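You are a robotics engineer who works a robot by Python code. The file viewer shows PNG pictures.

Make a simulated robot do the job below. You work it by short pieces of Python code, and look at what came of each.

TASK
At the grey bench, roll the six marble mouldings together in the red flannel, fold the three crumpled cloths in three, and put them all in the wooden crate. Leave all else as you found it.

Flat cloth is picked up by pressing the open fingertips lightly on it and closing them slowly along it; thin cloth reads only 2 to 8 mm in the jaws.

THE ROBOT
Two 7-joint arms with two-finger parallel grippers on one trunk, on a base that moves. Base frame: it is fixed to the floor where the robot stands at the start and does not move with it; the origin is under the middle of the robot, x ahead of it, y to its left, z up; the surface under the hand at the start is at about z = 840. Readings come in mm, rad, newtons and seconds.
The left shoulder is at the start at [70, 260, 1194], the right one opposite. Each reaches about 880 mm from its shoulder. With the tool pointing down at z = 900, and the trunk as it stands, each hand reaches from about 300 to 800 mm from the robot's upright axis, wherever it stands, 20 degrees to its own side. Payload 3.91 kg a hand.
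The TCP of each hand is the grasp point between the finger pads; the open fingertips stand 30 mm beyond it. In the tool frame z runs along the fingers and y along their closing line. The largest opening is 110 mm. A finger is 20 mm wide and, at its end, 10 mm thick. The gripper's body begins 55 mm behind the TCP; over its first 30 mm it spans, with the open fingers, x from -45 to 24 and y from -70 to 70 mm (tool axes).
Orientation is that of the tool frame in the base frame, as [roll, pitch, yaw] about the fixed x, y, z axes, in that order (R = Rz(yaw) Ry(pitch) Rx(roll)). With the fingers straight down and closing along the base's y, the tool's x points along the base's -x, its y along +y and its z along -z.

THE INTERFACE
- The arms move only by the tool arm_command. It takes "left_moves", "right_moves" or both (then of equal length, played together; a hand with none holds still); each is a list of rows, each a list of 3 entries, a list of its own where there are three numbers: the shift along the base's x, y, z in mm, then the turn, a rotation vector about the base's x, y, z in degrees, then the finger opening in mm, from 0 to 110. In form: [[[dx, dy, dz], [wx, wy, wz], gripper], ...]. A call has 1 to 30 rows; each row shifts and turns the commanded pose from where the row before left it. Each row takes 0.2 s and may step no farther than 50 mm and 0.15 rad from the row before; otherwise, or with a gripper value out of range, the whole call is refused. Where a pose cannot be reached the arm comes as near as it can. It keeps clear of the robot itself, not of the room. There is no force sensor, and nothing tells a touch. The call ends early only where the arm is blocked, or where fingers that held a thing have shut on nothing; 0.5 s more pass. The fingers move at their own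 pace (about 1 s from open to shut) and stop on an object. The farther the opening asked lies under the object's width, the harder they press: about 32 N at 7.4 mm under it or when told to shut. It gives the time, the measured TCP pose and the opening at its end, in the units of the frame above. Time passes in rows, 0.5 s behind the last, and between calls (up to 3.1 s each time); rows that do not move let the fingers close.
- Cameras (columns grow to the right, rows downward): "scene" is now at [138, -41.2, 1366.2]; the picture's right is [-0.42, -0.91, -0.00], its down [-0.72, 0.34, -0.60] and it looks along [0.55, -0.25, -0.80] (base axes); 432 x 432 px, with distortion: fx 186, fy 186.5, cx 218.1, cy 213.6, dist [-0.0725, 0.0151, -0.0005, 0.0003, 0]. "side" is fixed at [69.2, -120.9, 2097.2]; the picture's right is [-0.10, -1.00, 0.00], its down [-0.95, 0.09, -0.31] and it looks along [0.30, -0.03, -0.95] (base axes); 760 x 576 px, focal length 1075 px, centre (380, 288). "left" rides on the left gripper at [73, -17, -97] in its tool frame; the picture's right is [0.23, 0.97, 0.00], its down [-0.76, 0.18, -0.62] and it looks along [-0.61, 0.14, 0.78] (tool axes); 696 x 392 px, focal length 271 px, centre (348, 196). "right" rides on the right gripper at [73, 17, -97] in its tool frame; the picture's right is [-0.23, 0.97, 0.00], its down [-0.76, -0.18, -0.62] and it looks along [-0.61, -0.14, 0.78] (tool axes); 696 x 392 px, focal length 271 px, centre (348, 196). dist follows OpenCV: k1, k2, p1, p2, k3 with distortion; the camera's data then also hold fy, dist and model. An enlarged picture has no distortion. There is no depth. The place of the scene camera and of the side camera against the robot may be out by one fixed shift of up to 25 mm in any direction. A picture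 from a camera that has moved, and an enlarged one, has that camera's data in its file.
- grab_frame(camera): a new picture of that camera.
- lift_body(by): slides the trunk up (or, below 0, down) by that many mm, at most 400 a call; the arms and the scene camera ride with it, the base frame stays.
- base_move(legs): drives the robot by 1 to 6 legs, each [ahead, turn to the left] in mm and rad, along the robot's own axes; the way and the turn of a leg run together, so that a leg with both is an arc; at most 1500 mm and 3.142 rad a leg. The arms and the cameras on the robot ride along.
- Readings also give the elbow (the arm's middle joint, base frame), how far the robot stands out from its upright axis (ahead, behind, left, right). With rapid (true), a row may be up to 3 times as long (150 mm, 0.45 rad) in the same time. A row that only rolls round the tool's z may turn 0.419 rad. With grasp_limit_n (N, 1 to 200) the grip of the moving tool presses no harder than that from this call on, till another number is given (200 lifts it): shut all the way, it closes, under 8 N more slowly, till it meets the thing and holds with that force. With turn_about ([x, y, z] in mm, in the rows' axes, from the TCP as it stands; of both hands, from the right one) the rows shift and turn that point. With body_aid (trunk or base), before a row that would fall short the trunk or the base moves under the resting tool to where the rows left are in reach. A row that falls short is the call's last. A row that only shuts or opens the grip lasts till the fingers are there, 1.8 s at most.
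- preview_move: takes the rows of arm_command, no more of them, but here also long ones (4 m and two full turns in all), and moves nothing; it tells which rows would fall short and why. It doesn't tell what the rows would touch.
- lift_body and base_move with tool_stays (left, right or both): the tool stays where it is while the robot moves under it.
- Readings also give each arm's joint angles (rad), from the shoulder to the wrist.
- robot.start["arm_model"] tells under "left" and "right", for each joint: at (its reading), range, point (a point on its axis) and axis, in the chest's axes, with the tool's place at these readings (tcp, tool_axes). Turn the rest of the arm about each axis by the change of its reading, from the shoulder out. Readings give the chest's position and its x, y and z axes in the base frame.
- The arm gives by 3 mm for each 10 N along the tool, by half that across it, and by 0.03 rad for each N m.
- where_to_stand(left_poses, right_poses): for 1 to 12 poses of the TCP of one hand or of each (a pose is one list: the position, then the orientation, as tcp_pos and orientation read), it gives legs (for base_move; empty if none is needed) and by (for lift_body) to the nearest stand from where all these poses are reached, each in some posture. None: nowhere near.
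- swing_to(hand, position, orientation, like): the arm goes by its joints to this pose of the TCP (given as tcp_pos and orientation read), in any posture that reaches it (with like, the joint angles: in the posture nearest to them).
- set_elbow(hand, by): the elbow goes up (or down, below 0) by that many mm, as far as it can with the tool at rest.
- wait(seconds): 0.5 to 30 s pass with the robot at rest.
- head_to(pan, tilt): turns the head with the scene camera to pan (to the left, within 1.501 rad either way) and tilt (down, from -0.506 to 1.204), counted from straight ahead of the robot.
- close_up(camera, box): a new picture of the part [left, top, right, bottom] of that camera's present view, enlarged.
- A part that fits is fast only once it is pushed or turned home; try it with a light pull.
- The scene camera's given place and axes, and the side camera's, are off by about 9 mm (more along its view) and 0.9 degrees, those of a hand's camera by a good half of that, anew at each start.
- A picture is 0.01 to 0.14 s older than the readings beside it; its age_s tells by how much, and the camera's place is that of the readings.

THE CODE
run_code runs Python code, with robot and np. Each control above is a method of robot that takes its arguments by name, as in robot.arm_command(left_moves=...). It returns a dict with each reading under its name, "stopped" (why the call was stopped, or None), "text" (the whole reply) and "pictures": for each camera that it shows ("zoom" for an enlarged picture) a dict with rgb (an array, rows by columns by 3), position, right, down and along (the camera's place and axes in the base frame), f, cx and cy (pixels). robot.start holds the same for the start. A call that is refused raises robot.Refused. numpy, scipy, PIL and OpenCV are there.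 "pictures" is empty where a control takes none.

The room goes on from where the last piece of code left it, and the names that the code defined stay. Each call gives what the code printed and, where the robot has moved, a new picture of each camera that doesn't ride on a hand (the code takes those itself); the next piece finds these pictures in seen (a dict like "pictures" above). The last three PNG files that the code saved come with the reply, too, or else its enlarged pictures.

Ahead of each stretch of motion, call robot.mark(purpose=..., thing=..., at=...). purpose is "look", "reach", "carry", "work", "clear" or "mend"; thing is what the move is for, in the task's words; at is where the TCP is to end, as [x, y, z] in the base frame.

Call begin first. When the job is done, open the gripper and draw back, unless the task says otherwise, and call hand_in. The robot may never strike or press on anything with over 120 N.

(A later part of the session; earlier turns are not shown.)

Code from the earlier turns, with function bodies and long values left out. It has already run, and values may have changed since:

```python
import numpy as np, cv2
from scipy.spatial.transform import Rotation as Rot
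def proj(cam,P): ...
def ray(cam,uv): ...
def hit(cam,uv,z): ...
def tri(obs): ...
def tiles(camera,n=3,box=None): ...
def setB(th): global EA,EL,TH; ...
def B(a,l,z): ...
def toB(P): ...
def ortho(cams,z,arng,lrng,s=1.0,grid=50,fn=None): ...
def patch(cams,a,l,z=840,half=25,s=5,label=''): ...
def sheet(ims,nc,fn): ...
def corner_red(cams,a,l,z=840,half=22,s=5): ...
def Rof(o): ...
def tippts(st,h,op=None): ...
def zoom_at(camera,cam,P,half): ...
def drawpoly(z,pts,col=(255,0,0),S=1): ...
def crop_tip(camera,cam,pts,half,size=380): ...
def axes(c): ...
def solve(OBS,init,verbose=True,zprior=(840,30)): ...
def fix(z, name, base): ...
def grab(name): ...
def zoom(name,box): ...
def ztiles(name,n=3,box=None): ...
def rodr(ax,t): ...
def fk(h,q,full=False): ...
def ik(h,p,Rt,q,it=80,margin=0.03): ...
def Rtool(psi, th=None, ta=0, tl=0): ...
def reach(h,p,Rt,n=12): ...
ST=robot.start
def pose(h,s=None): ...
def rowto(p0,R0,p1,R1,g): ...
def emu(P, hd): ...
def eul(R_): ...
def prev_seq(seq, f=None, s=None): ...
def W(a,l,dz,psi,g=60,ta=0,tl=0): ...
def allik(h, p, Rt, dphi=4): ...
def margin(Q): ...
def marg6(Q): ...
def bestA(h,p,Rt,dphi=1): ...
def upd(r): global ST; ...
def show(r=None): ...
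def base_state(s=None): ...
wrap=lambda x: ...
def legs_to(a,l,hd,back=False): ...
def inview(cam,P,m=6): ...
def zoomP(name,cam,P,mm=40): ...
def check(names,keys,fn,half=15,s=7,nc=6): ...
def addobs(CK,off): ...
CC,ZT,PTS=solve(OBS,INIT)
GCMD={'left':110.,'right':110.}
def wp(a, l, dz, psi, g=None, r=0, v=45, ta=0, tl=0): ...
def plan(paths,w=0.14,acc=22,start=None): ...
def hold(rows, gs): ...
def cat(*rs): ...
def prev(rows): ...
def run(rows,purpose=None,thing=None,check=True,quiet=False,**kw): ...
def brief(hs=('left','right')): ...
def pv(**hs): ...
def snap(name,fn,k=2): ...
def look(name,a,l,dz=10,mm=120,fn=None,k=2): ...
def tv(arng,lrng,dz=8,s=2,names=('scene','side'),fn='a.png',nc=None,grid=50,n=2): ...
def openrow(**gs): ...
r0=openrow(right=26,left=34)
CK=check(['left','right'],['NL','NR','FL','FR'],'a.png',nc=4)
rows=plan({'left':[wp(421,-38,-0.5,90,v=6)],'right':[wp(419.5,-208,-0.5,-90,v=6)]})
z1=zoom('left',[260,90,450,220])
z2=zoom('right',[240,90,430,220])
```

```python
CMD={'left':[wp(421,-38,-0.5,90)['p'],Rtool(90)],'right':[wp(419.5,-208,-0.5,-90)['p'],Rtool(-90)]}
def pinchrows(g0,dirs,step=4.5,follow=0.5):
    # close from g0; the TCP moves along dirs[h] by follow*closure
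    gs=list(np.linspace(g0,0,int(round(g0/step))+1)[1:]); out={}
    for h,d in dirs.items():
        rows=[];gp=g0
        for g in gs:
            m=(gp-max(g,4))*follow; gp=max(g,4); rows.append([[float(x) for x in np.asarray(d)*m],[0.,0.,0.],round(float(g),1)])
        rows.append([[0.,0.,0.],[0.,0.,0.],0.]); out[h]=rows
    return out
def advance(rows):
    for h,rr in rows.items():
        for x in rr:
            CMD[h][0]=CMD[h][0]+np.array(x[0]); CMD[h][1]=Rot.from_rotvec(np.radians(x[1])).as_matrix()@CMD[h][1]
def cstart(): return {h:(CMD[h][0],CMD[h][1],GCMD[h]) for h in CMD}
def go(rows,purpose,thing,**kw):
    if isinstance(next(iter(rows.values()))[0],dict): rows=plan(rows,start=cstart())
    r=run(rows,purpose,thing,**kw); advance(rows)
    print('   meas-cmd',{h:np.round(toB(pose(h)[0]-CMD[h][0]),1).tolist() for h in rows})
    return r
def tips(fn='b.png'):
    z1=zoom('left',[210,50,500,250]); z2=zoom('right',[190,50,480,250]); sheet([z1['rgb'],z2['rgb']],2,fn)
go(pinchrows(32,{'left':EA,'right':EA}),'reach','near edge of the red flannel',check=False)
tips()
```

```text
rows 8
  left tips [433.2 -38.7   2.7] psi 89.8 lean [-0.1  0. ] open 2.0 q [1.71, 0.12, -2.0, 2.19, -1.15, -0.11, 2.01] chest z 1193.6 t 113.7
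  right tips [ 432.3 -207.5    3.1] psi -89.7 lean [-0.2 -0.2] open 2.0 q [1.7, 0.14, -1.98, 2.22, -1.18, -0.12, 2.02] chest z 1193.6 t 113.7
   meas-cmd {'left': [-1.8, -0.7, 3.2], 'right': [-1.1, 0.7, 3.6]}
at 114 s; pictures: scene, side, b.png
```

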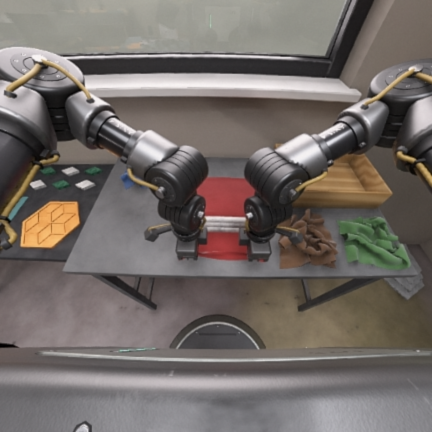

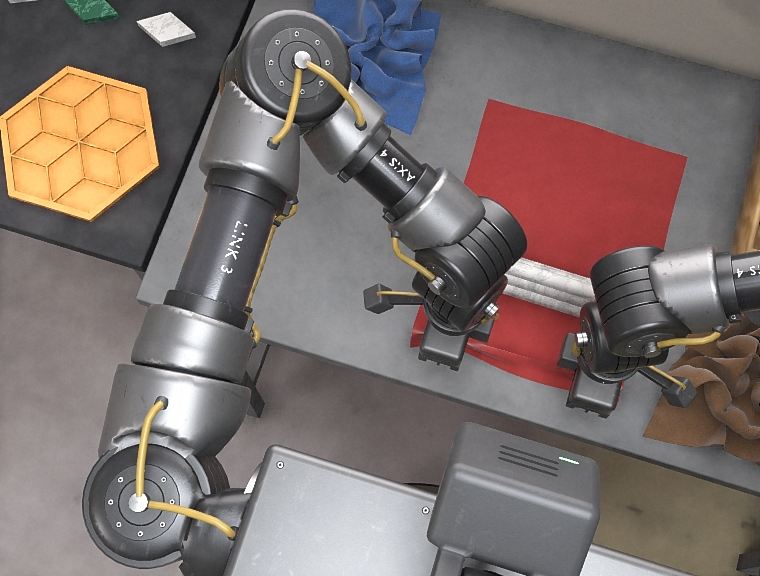

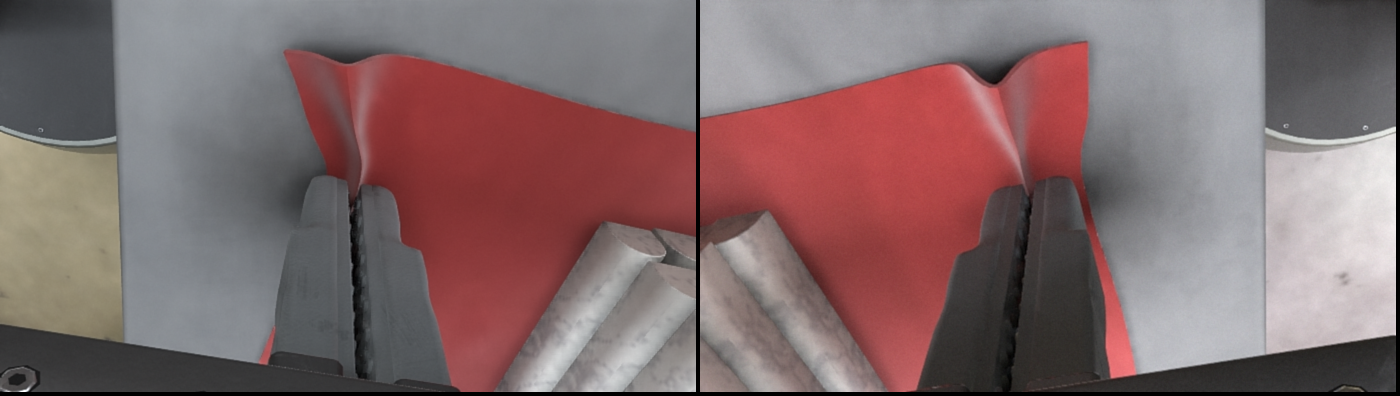

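```python
def both(pts,ll,lr,da=0):
    return {'left':[wp(p[0],ll,p[1],90,**p[2]) for p in pts],'right':[wp(p[0]+da,lr,p[1],-90,**p[2]) for p in pts]}
o=dict(r=10,v=16)
pts=[(436,10,dict(o)),(443,32,dict(o,ta=-5)),(460,54,dict(o,ta=-12)),(484,68,dict(o,ta=-20)),(508,71,dict(o,ta=-28)),(529,66,dict(o,ta=-36)),(541,56,dict(v=12,ta=-42))]
rows=plan(both(pts,-38,-208),start=cstart()); print(prev(rows))
go(rows,'work','roll the red flannel over the mouldings')
snap('left','a.png'); snap('right','b.png'); look('scene',530,-125,30,170,'c.png')
```

```text
every row is in reach
rows 12
  left tips [541.5 -38.   55.9] psi 89.9 lean [-41.9  -0. ] open 2.0 q [1.76, -0.19, -2.51, 1.03, -1.19, 1.31, 1.0] chest z 1194.1 t 116.6
  right tips [ 541.7 -207.6   56.8] psi -90.1 lean [-42.1   0.1] open 2.0 q [1.76, -0.14, -2.48, 1.08, -1.19, 1.28, 1.02] chest z 1194.1 t 116.6
   meas-cmd {'left': [0.5, 0.0, -0.1], 'right': [0.7, 0.4, 0.8]}
at 120 s; pictures: scene, side, a.png, b.png, c.png
```

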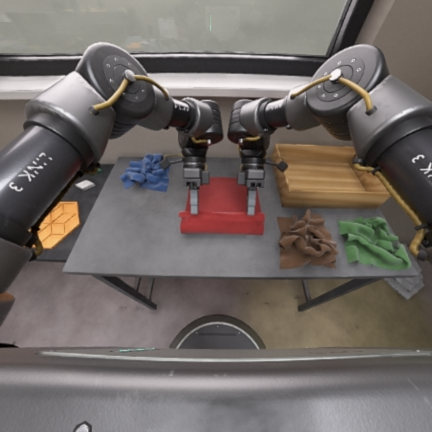

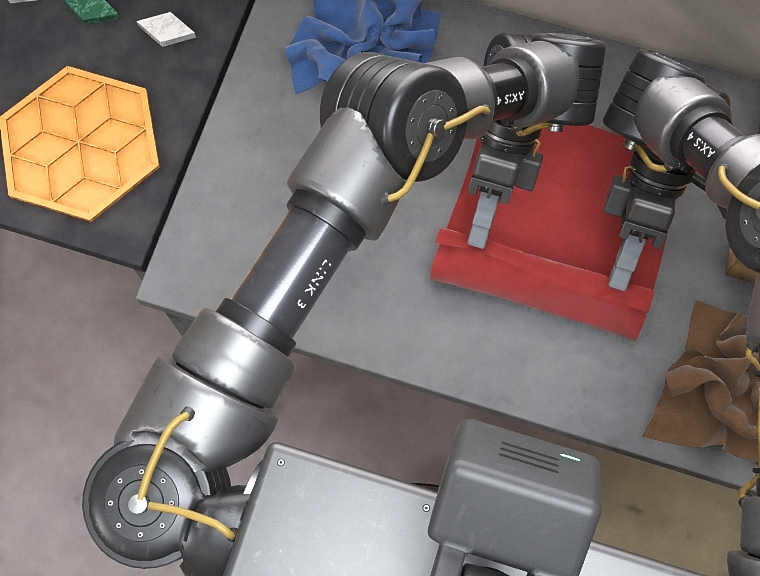

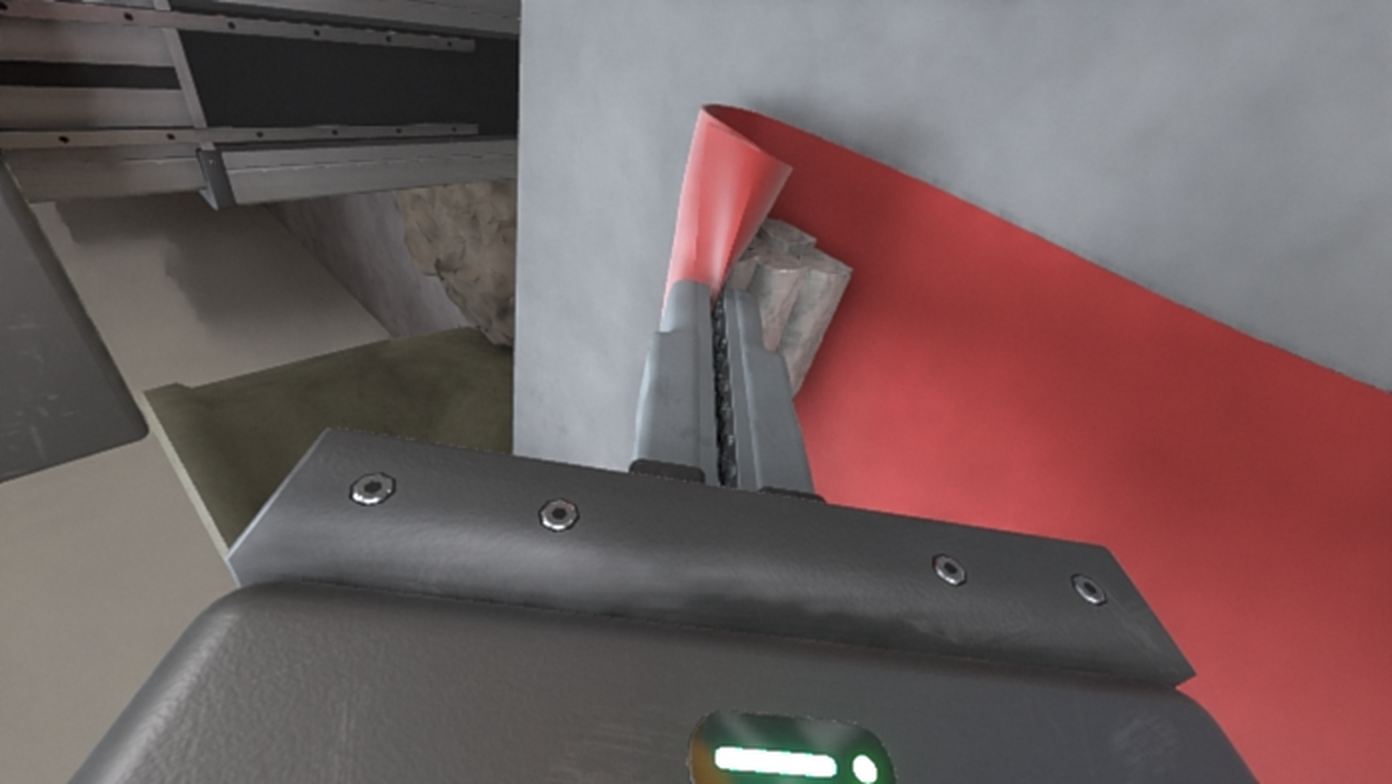

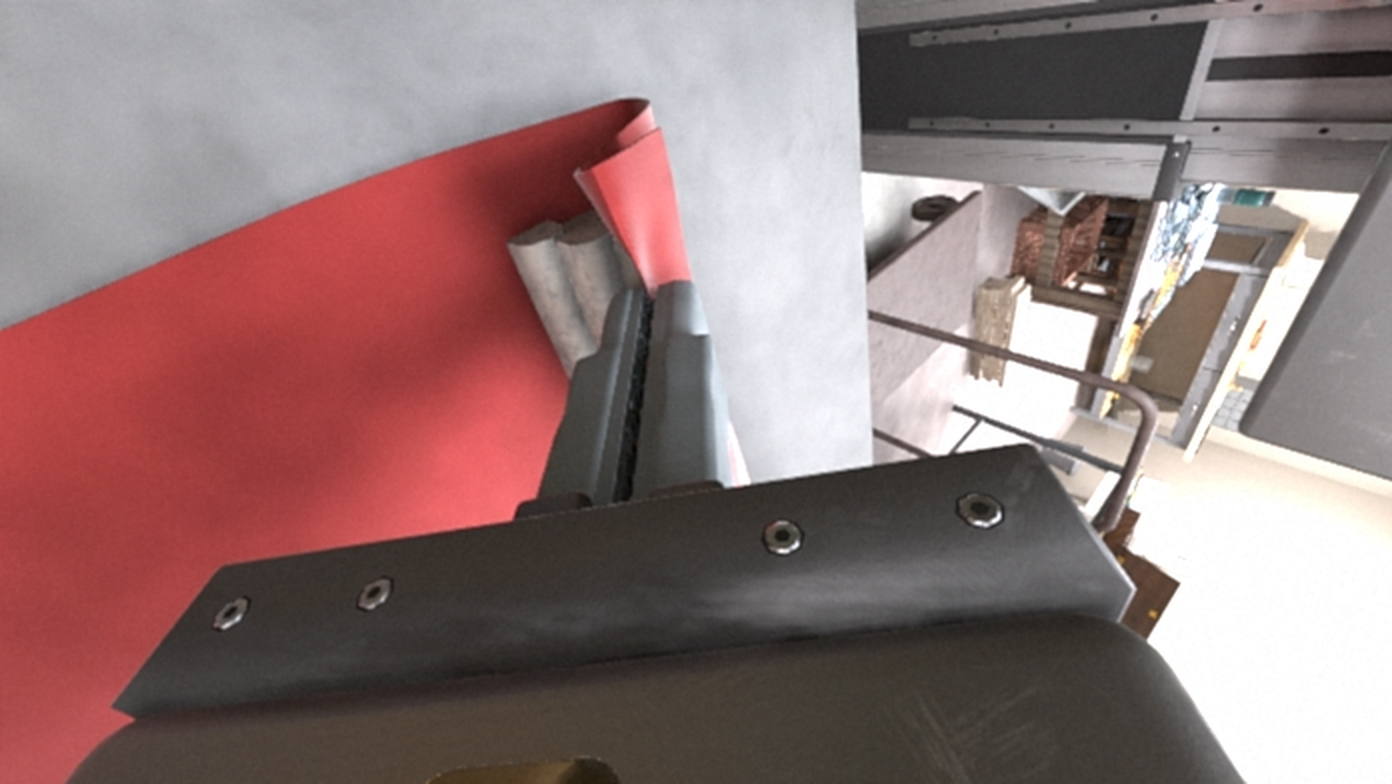

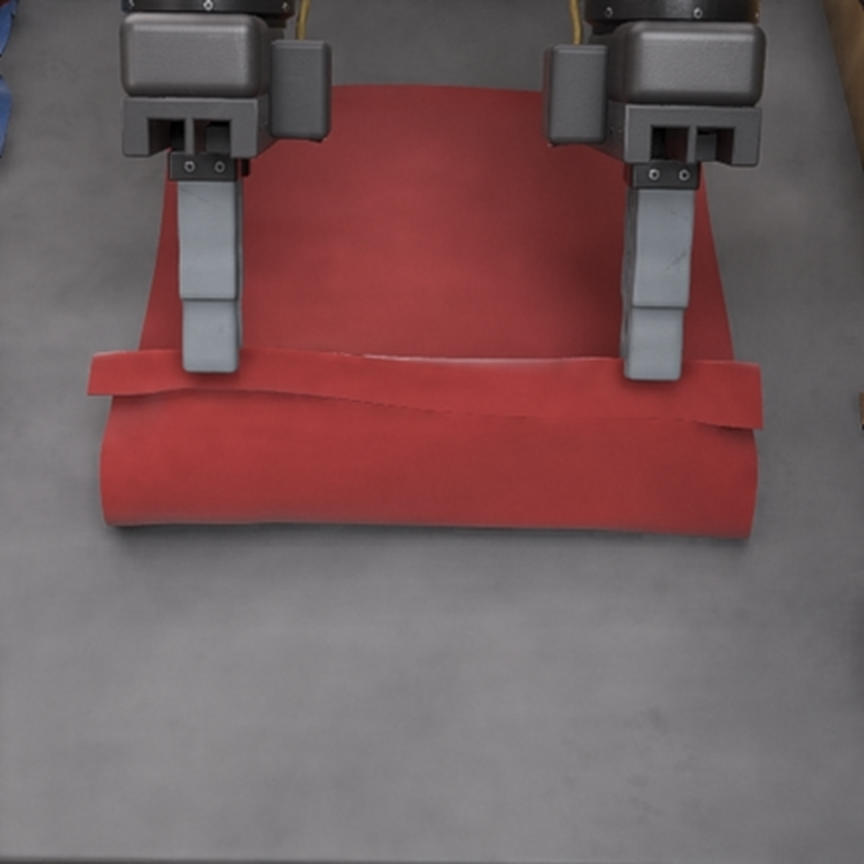

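```python
tv((440,620),(-290,40),dz=10,names=('scene','side'),n=1,s=2,grid=20)
# end-on views: project the hand pictures on the vertical planes of the flannel's side edges
def endview(cams,l,arng,zrng,s=5,grid=10):
    if isinstance(cams,dict): cams=[cams]
    A=np.arange(arng[0],arng[1],1/s); Zs=np.arange(zrng[1],zrng[0],-1/s); AA,ZZ=np.meshgrid(A,Zs)
    P=AA.reshape(-1,1)*EA+l*EL+(ZT+ZZ.reshape(-1,1))*np.array([0,0,1.])
    out=np.zeros(AA.shape+(3,),np.uint8); best=np.zeros(AA.shape)
    for c in cams:
        uv=proj(c,P).reshape(AA.shape+(2,)).astype(np.float32); H,W_=c['rgb'].shape[:2]
        m=np.minimum(np.minimum(uv[...,0],W_-uv[...,0]),np.minimum(uv[...,1],H-uv[...,1]))
        im=cv2.remap(np.ascontiguousarray(c['rgb']),uv[...,0]-0.5,uv[...,1]-0.5,cv2.INTER_CUBIC); k=m>best; out[k]=im[k]; best[k]=m[k]
    o=out.copy()
    for a in range(int(np.ceil(arng[0]/grid))*grid,int(arng[1]),grid): x=int((a-arng[0])*s); cv2.line(o,(x,0),(x,o.shape[0]),(255,255,0),1)
    for z in range(int(np.ceil(zrng[0]/grid))*grid,int(zrng[1]),grid): y=int((zrng[1]-z)*s); cv2.line(o,(0,y),(o.shape[1],y),(255,255,0),1)
    out=cv2.addWeighted(out,0.8,o,0.2,0)
    for a in range(int(np.ceil(arng[0]/grid))*grid,int(arng[1]),grid): cv2.putText(out,str(a),(int((a-arng[0])*s)+1,11),0,0.35,(255,255,0),1,cv2.LINE_AA)
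    for z in range(int(np.ceil(zrng[0]/grid))*grid,int(zrng[1]),grid): cv2.putText(out,str(z),(1,int((zrng[1]-z)*s)-1),0,0.35,(255,255,0),1,cv2.LINE_AA)
    return out
zl=zoom('left',[300,30,480,200]); zr=zoom('right',[220,30,400,200])
sheet([endview(zl,4,(470,590),(-10,80)),endview(zr,-256,(470,590),(-10,80)),endview(zl,-25,(470,590),(-10,80)),endview(zr,-226,(470,590),(-10,80))],2,'b.png')
```

```text
at 127 s; pictures: a.png, b.png
```

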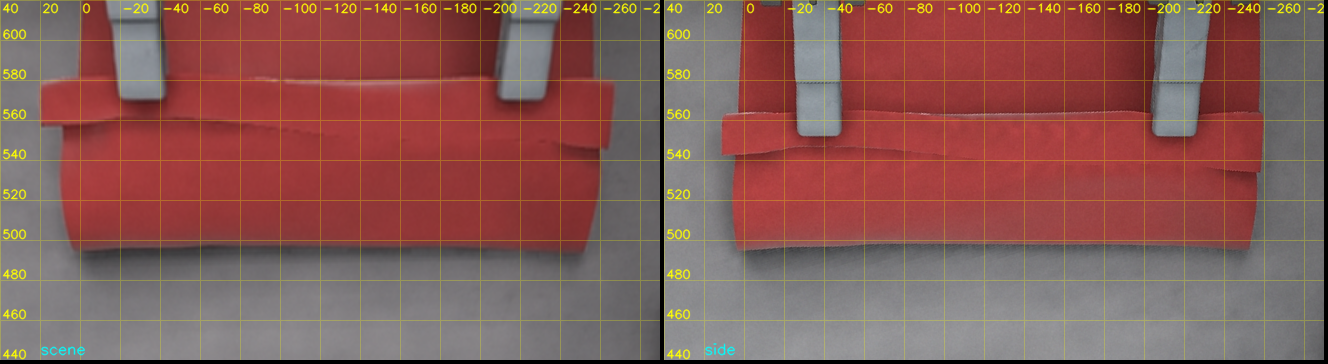

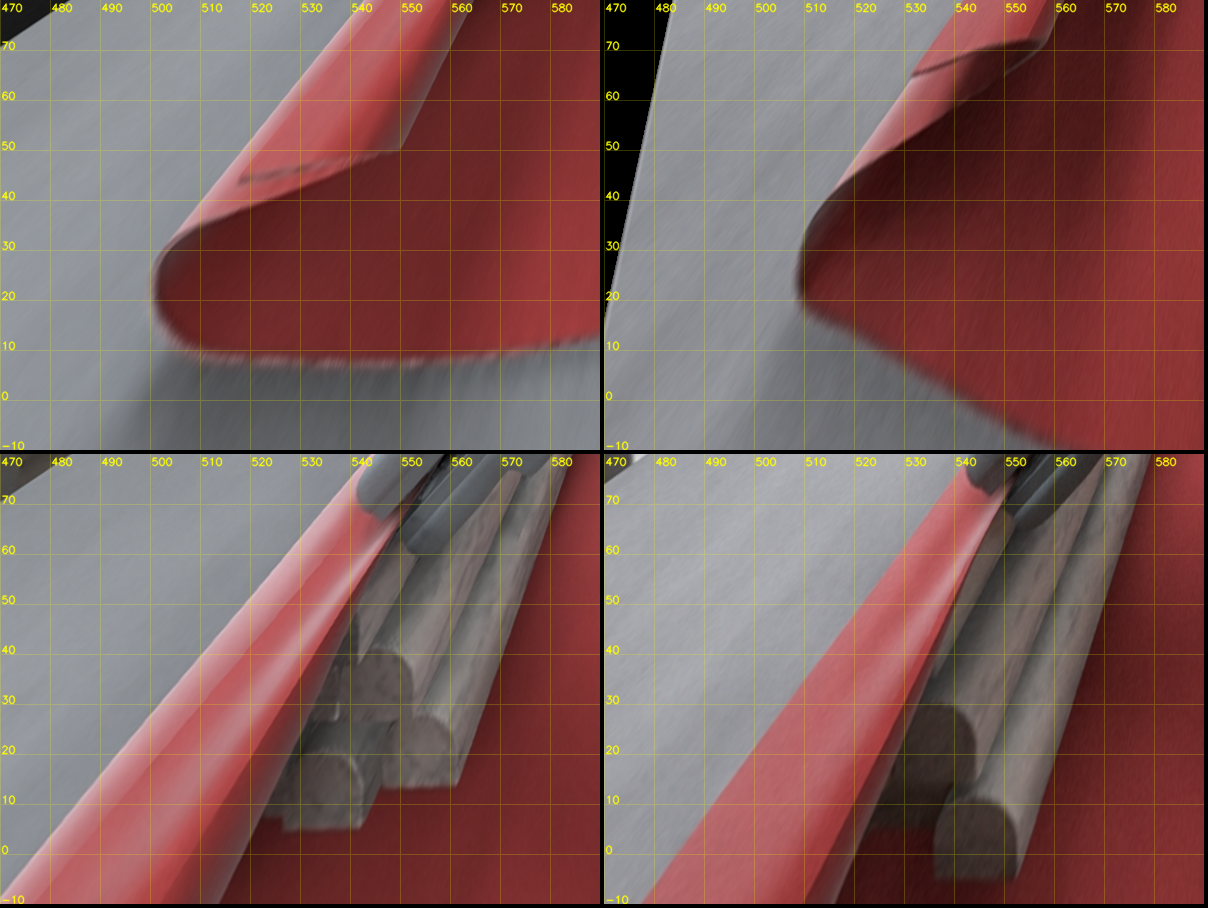

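```python
go(both([(549,50,dict(v=6,ta=-44))],-38,-208),'work','roll the red flannel over the mouldings')
r0=openrow(left=22,right=22); GCMD.update(left=22,right=22)
rows=cat(r0,plan(both([(578,58,dict(g=26,r=15,v=14,ta=-42)),(728,52,dict(g=32,r=25,v=35)),(729,14,dict(g=32,v=18))],-41,-211),start=cstart()))
print(prev(rows))
go(rows,'reach','far edge of the red flannel')
look('scene',560,-125,30,190,'c.png')
tv((440,790),(-290,40),dz=3,names=('scene','side'),n=1,s=2,grid=20)
sheet([grab('left')['rgb'],grab('right')['rgb']],2,'b.png')
```

```text
Traceback (most recent call last):
  File "code37", line 2, in <module>
    go(both([(549,50,dict(v=6,ta=-44))],-38,-208),'work','roll the red flannel over the mouldings')
    ~~^^^^^^^^^^^^^^^^^^^^^^^^^^^^^^^^^^^^^^^^^^^^^^^^^^^^^^^^^^^^^^^^^^^^^^^^^^^^^^^^^^^^^^^^^^^^^
  File "code34", line 19, in go
    r=run(rows,purpose,thing,**kw); advance(rows)
  File "code18", line 70, in run
    if 'every row is in reach' not in t: raise RuntimeError(t)
                                         ^^^^^^^^^^^^^^^^^^^^^
RuntimeError: left hand would fall short: row 2 (row 2: joint 3 at its end (1 is at the shoulder); short by 6.0 mm and 0.017 rad; the last pose is in reach with the trunk moved by 150.0 mm; with body_aid the robot looks for a place from which the rows are in reach)
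right hand would fall short: row 2 (row 2: joint 3 at its end (1 is at the shoulder); short by 5.0 mm and 0.017 rad; the last pose is in reach with the trunk moved by -300.0 mm; with body_aid the robot looks for a place from which the rows are in reach)
at 131 s; pictures: scene, side
```

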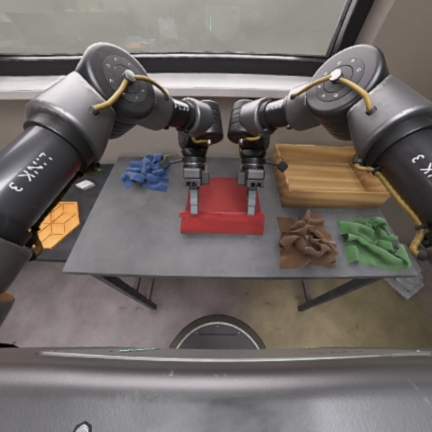

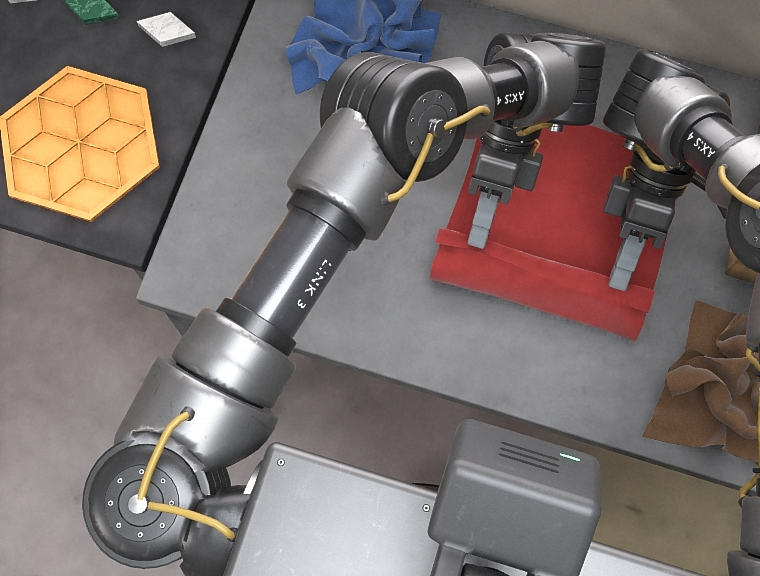

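```python
r1=plan(both([(549,51,dict(v=6,ta=-37))],-38,-208),start=cstart())
s2={'left':(wp(549,-38,51,90,ta=-37)['p'],Rtool(90,ta=-37),22),'right':(wp(549,-208,51,-90,ta=-37)['p'],Rtool(-90,ta=-37),22)}
r2=cat(openrow(left=22,right=22),plan(both([(580,55,dict(g=26,r=15,v=14,ta=-26)),(727,50,dict(g=32,r=25,v=35)),(728,14,dict(g=32,v=18))],-41,-211),start=s2))
t=prev(cat(r1,r2)); print(t)
if 'every row' in t:
    go(r1,'work','roll the red flannel over the mouldings')
    go(r2,'reach','far edge of the red flannel')
    look('scene',560,-125,30,190,'c.png')
    tv((440,790),(-290,40),dz=3,names=('scene','side'),n=1,s=2,grid=20)
    sheet([grab('left')['rgb'],grab('right')['rgb']],2,'b.png')
```

```text
every row is in reach
rows 2
  left tips [548.6 -38.2  51.7] psi 89.9 lean [-36.9   0.1] open 2.0 q [1.76, -0.13, -2.39, 1.09, -1.22, 1.14, 1.05] chest z 1194.0 t 136.1
  right tips [ 548.5 -207.7   51.6] psi -90.1 lean [-37.2   0.2] open 2.0 q [1.77, -0.08, -2.37, 1.13, -1.21, 1.11, 1.07] chest z 1194.0 t 136.1
   meas-cmd {'left': [-0.4, -0.3, 0.7], 'right': [-0.4, 0.2, 0.5]}
rows 10
  left tips [728.  -40.7  13.9] psi 90.0 lean [0.1 0.4] open 32.0 q [1.66, -0.15, -2.28, 0.75, -1.1, 0.57, 1.0] chest z 1194.0 t 139.1
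  right tips [ 727.7 -211.    14.4] psi -89.9 lean [-0.1  0.1] open 32.0 q [1.68, -0.08, -2.26, 0.84, -1.09, 0.53, 1.02] chest z 1194.0 t 139.1
   meas-cmd {'left': [-0.0, 0.1, -0.1], 'right': [-0.2, -0.1, 0.4]}
at 139 s; pictures: scene, side, c.png, a.png, b.png
```

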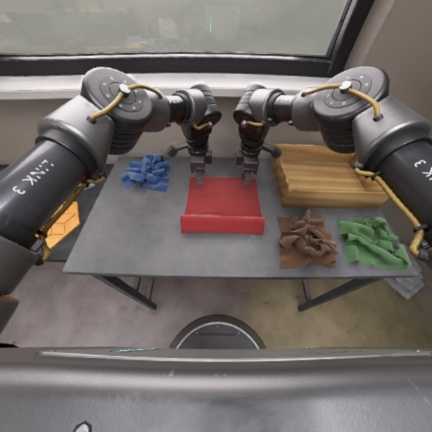

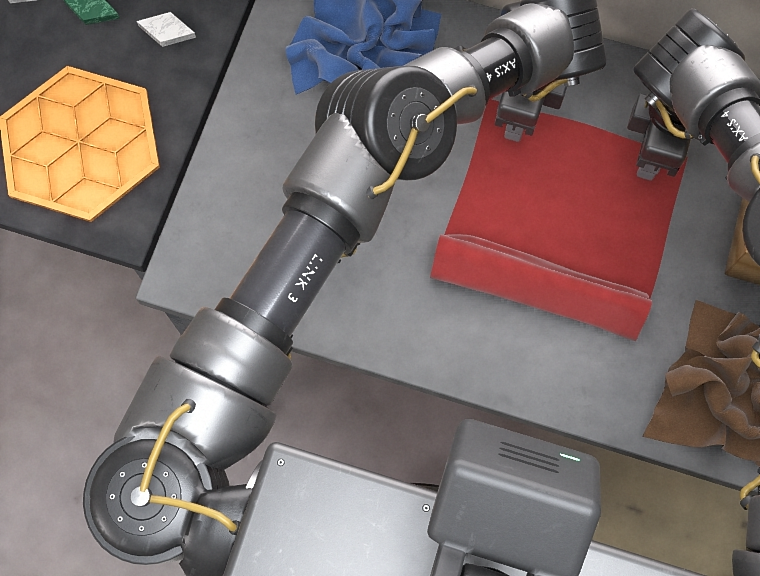

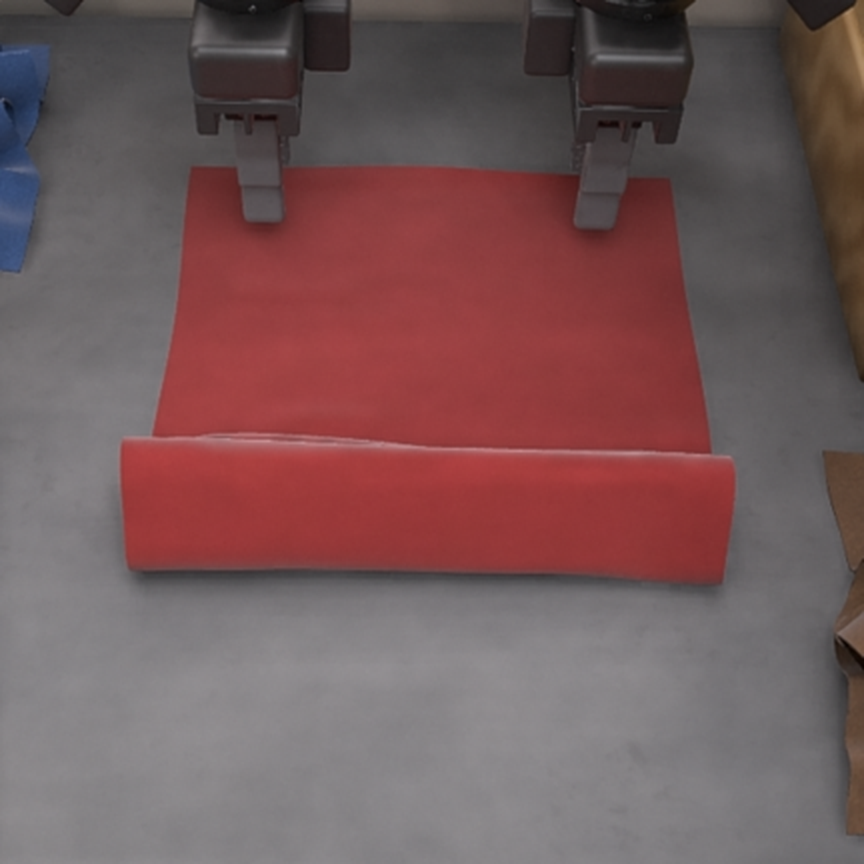

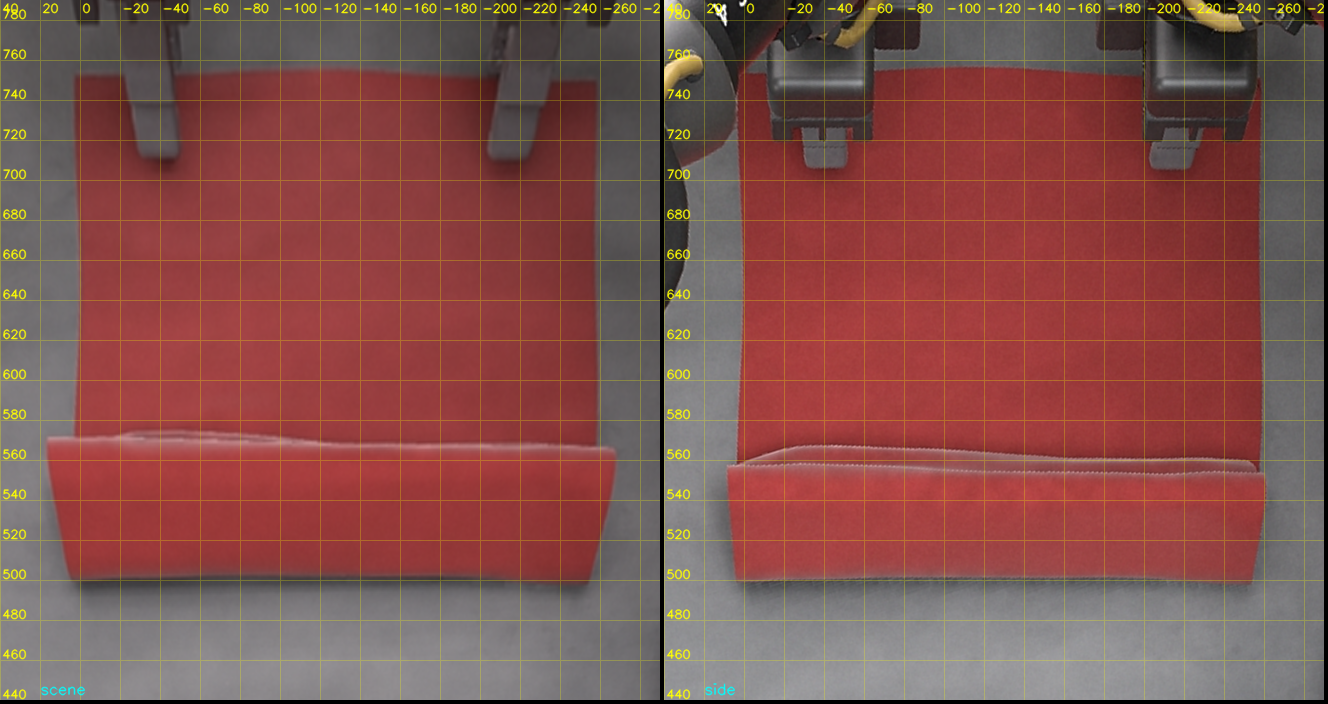

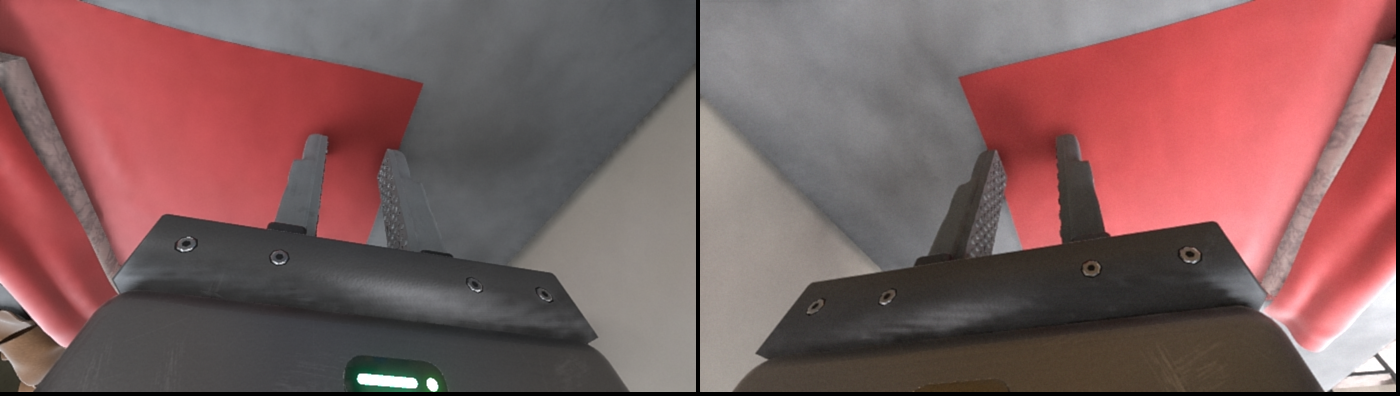

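```python
z1=zoom('left',[0,0,200,340]); z2=zoom('right',[496,0,696,340]); sheet([z1['rgb'],z2['rgb']],2,'a.png')
go(both([(728.5,-0.3,dict(v=6))],-41,-211,da=-0.5),'reach','far edge of the red flannel',quiet=True)
go(pinchrows(32,{'left':-EA,'right':-EA}),'reach','far edge of the red flannel',check=False)
tips()
```

```text
meas-cmd {'left': [-0.3, -0.5, 2.9], 'right': [-0.4, -0.1, 3.7]}
rows 8
  left tips [714.8 -41.9   2.5] psi 90.1 lean [0.5 0.2] open 2.0 q [1.66, -0.1, -2.22, 0.86, -1.1, 0.47, 1.04] chest z 1194.0 t 142.2
  right tips [ 714.4 -210.9    3.4] psi -90.1 lean [-0.   0.2] open 2.0 q [1.67, -0.04, -2.21, 0.93, -1.09, 0.45, 1.06] chest z 1194.0 t 142.2
   meas-cmd {'left': [0.0, -1.1, 2.8], 'right': [0.4, -0.0, 3.7]}
at 142 s; pictures: scene, side, a.png, b.png
```

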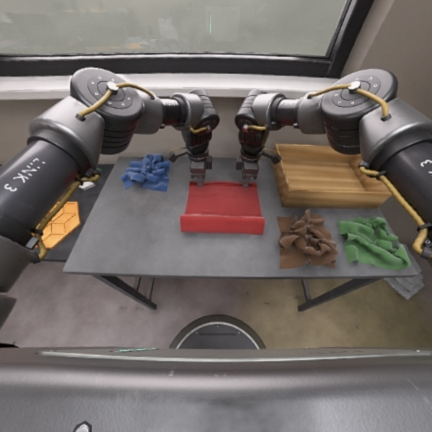

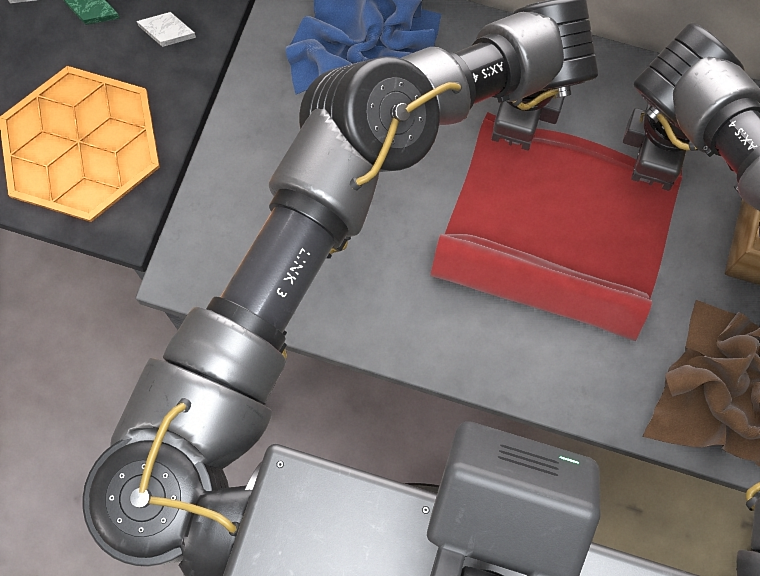

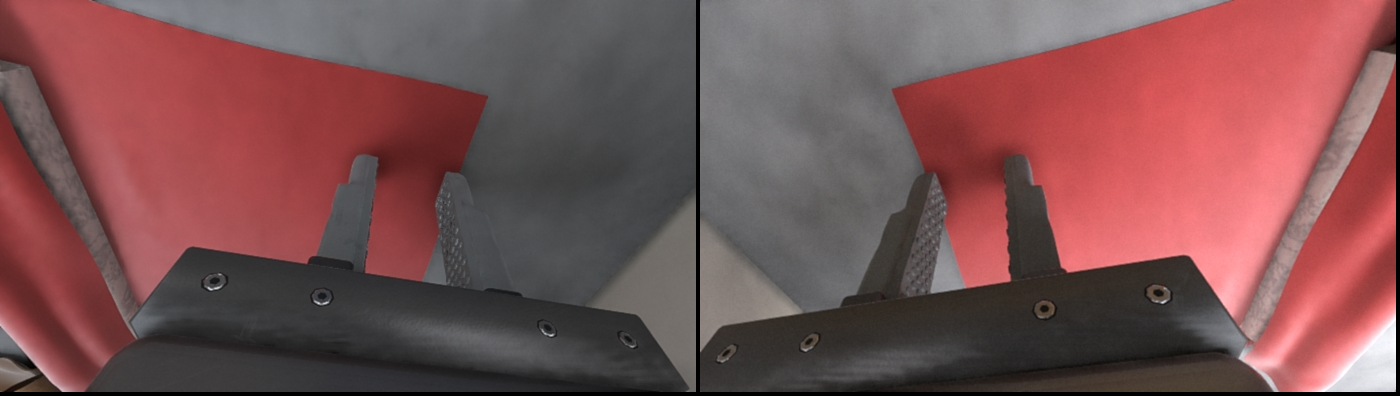

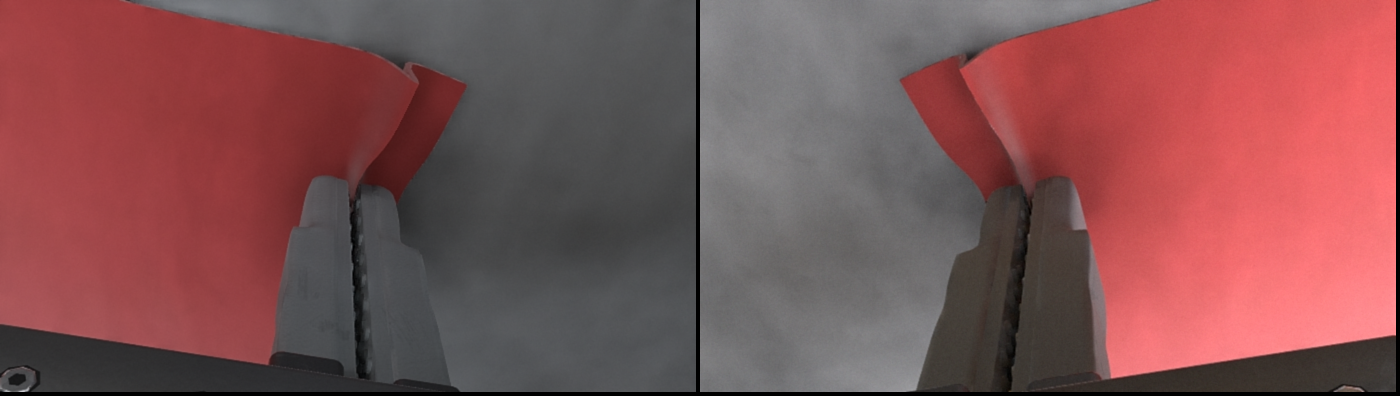

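```python
o=dict(r=18,v=30)
pts=[(712,14,dict(r=8,v=18)),(699,58,dict(o)),(664,114,dict(o)),(608,151,dict(o)),(553,160,dict(o,ta=3)),(490,144,dict(o,ta=6)),(447,102,dict(o,ta=9,v=24)),(434,54,dict(o,ta=12,v=18)),(440,22,dict(v=12,ta=12))]
rows=plan(both(pts,-41,-211),start=cstart()); print(prev(rows))
go(rows,'work','roll the red flannel round the mouldings')
snap('left','a.png'); snap('right','b.png'); tv((390,620),(-290,40),dz=10,names=('scene','side'),n=1,s=2,grid=20,fn='c.png')
```

```text
every row is in reach
rows 20
  left tips [439.8 -41.7  21.8] psi 90.1 lean [12.2  0.3] open 2.0 q [1.81, -0.02, -2.06, 2.33, -1.19, -0.3, 2.27] chest z 1194.2 t 146.8
  right tips [ 440.5 -211.7   21.8] psi -90.0 lean [11.8 -0. ] open 2.0 q [1.83, 0.02, -2.09, 2.37, -1.16, -0.32, 2.27] chest z 1194.2 t 146.8
   meas-cmd {'left': [-0.3, -0.8, -0.3], 'right': [0.6, -0.7, -0.2]}
at 147 s; pictures: scene, side, a.png, b.png, c.png
```

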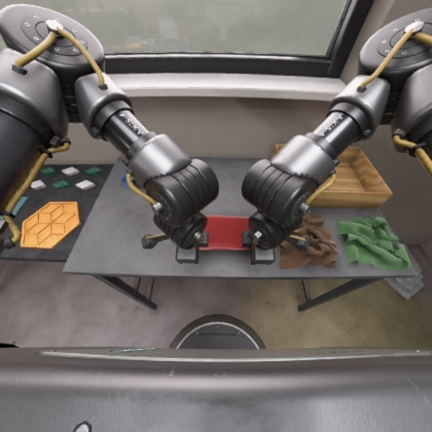

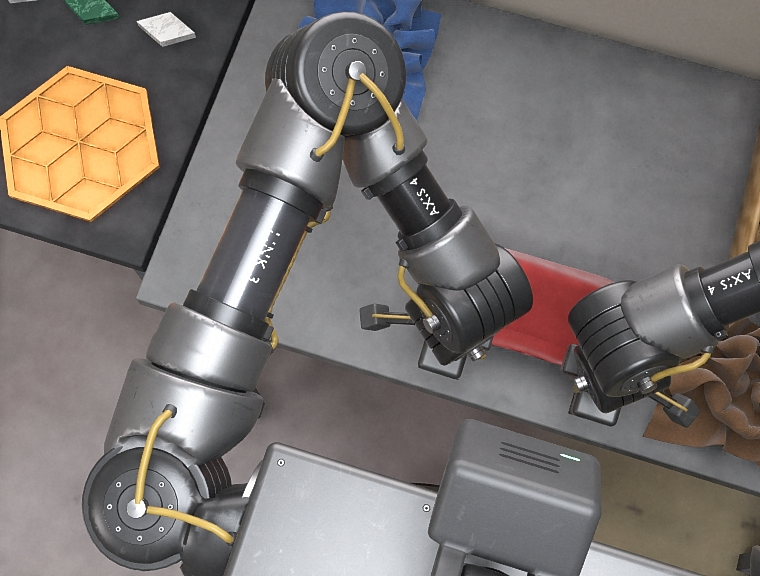

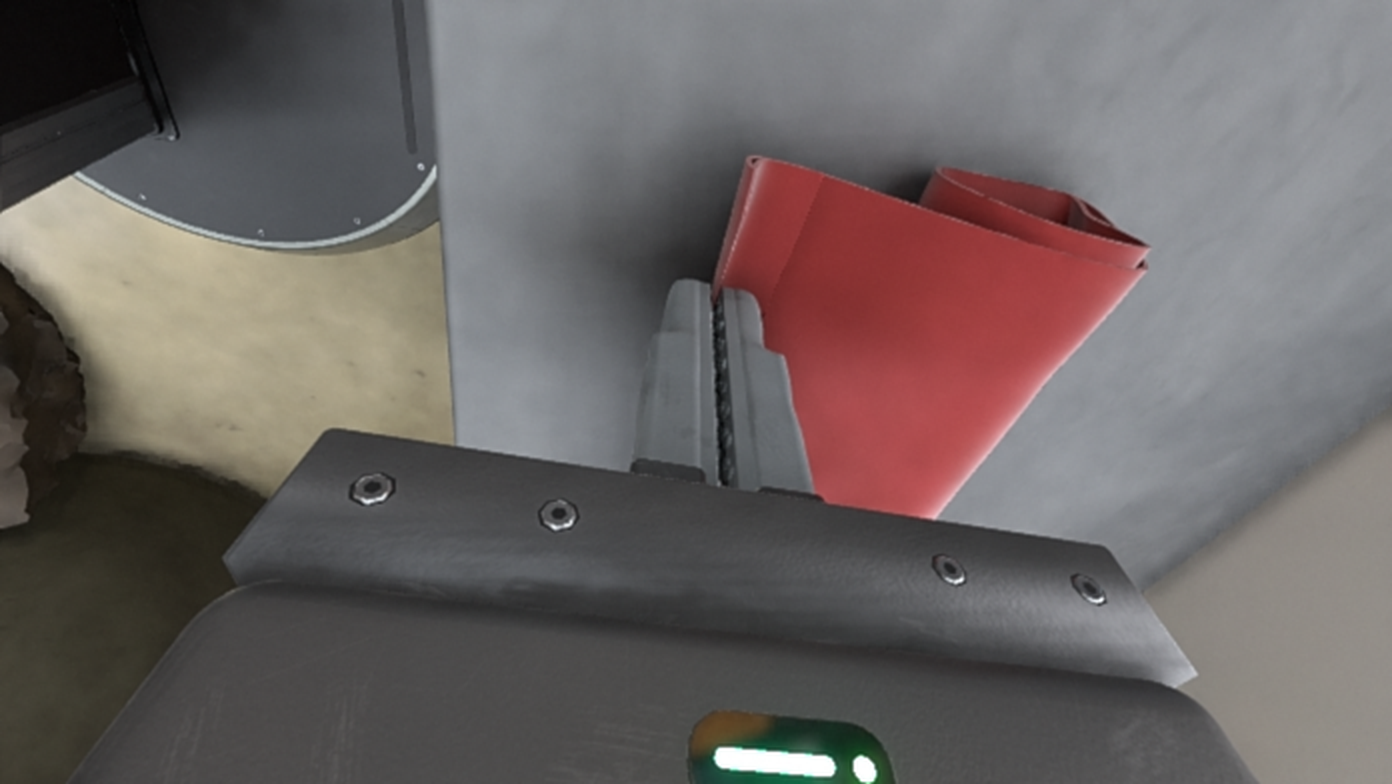

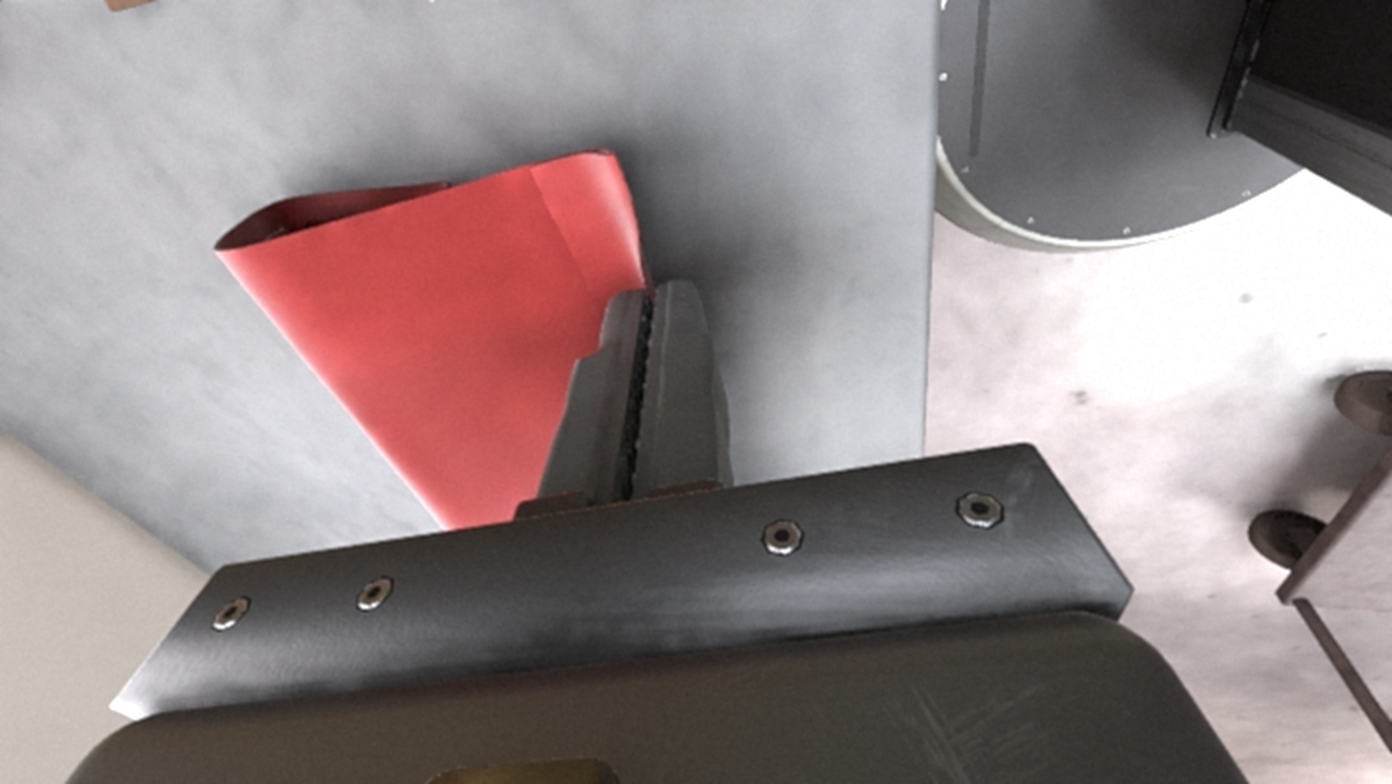

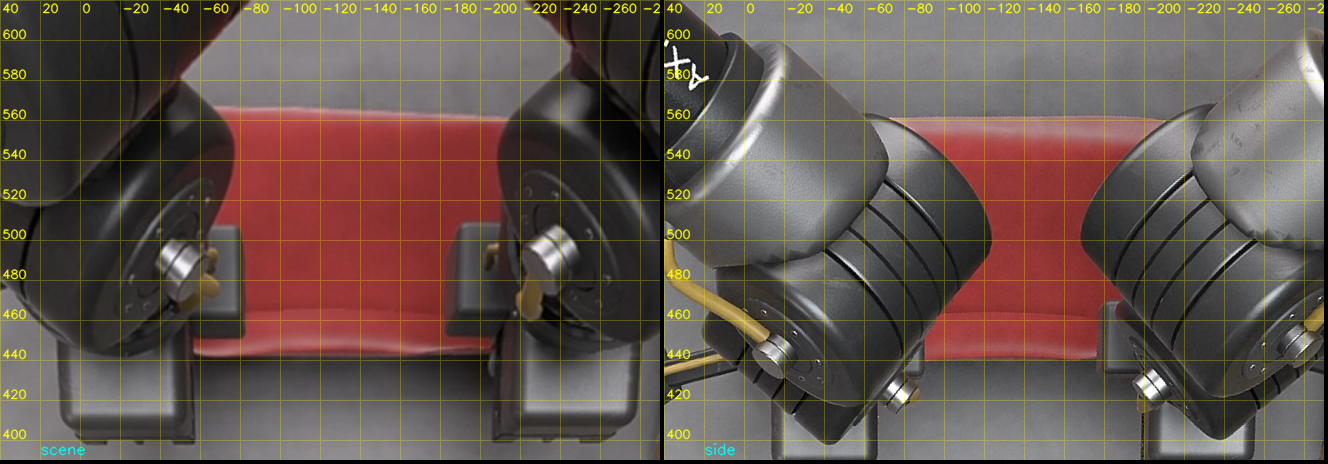

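```python
r1=plan(both([(444,10,dict(v=8,ta=10))],-41,-211),start=cstart())
s2={'left':(wp(444,-41,10,90,ta=10)['p'],Rtool(90,ta=10),22),'right':(wp(444,-211,10,-90,ta=10)['p'],Rtool(-90,ta=10),22)}
pl=[wp(424,-41,18,90,24,r=8,v=12,ta=6),wp(424,-41,62,90,30,r=25,v=25),wp(530,-47,78,90,88,v=30)]
pr=[wp(424,-211,18,-90,24,r=8,v=12,ta=6),wp(424,-211,62,-90,30,r=25,v=25),wp(530,-204,78,-90,88,v=30)]
r2=cat(openrow(left=22,right=22),plan({'left':pl,'right':pr},start=s2))
t=prev(cat(r1,r2)); print(t)
if 'every row' in t:
    go(r1,'work','roll the red flannel round the mouldings',quiet=True)
    go(r2,'reach','flannel roll')
    sheet([grab('left')['rgb'],grab('right')['rgb']],2,'b.png')
    look('scene',500,-125,20,170,'c.png')
    tv((390,620),(-290,40),dz=10,names=('scene','side'),n=1,s=2,grid=20)
```

```text
every row is in reach
   meas-cmd {'left': [-0.3, -0.7, 0.4], 'right': [-0.3, -0.6, 0.5]}
rows 9
  left tips [530.5 -47.4  78.3] psi 89.9 lean [-0.1  0.2] open 88.4 q [1.9, 0.14, -1.99, 1.91, -1.12, 0.2, 1.73] chest z 1194.7 t 150.4
  right tips [ 529.9 -204.5   78.6] psi -90.0 lean [-0.4 -0.1] open 88.4 q [1.92, 0.18, -2.02, 1.94, -1.1, 0.2, 1.74] chest z 1194.7 t 150.4
   meas-cmd {'left': [0.6, -0.5, 0.3], 'right': [0.1, -0.5, 0.6]}
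at 150 s; pictures: scene, side, b.png, c.png, a.png
```

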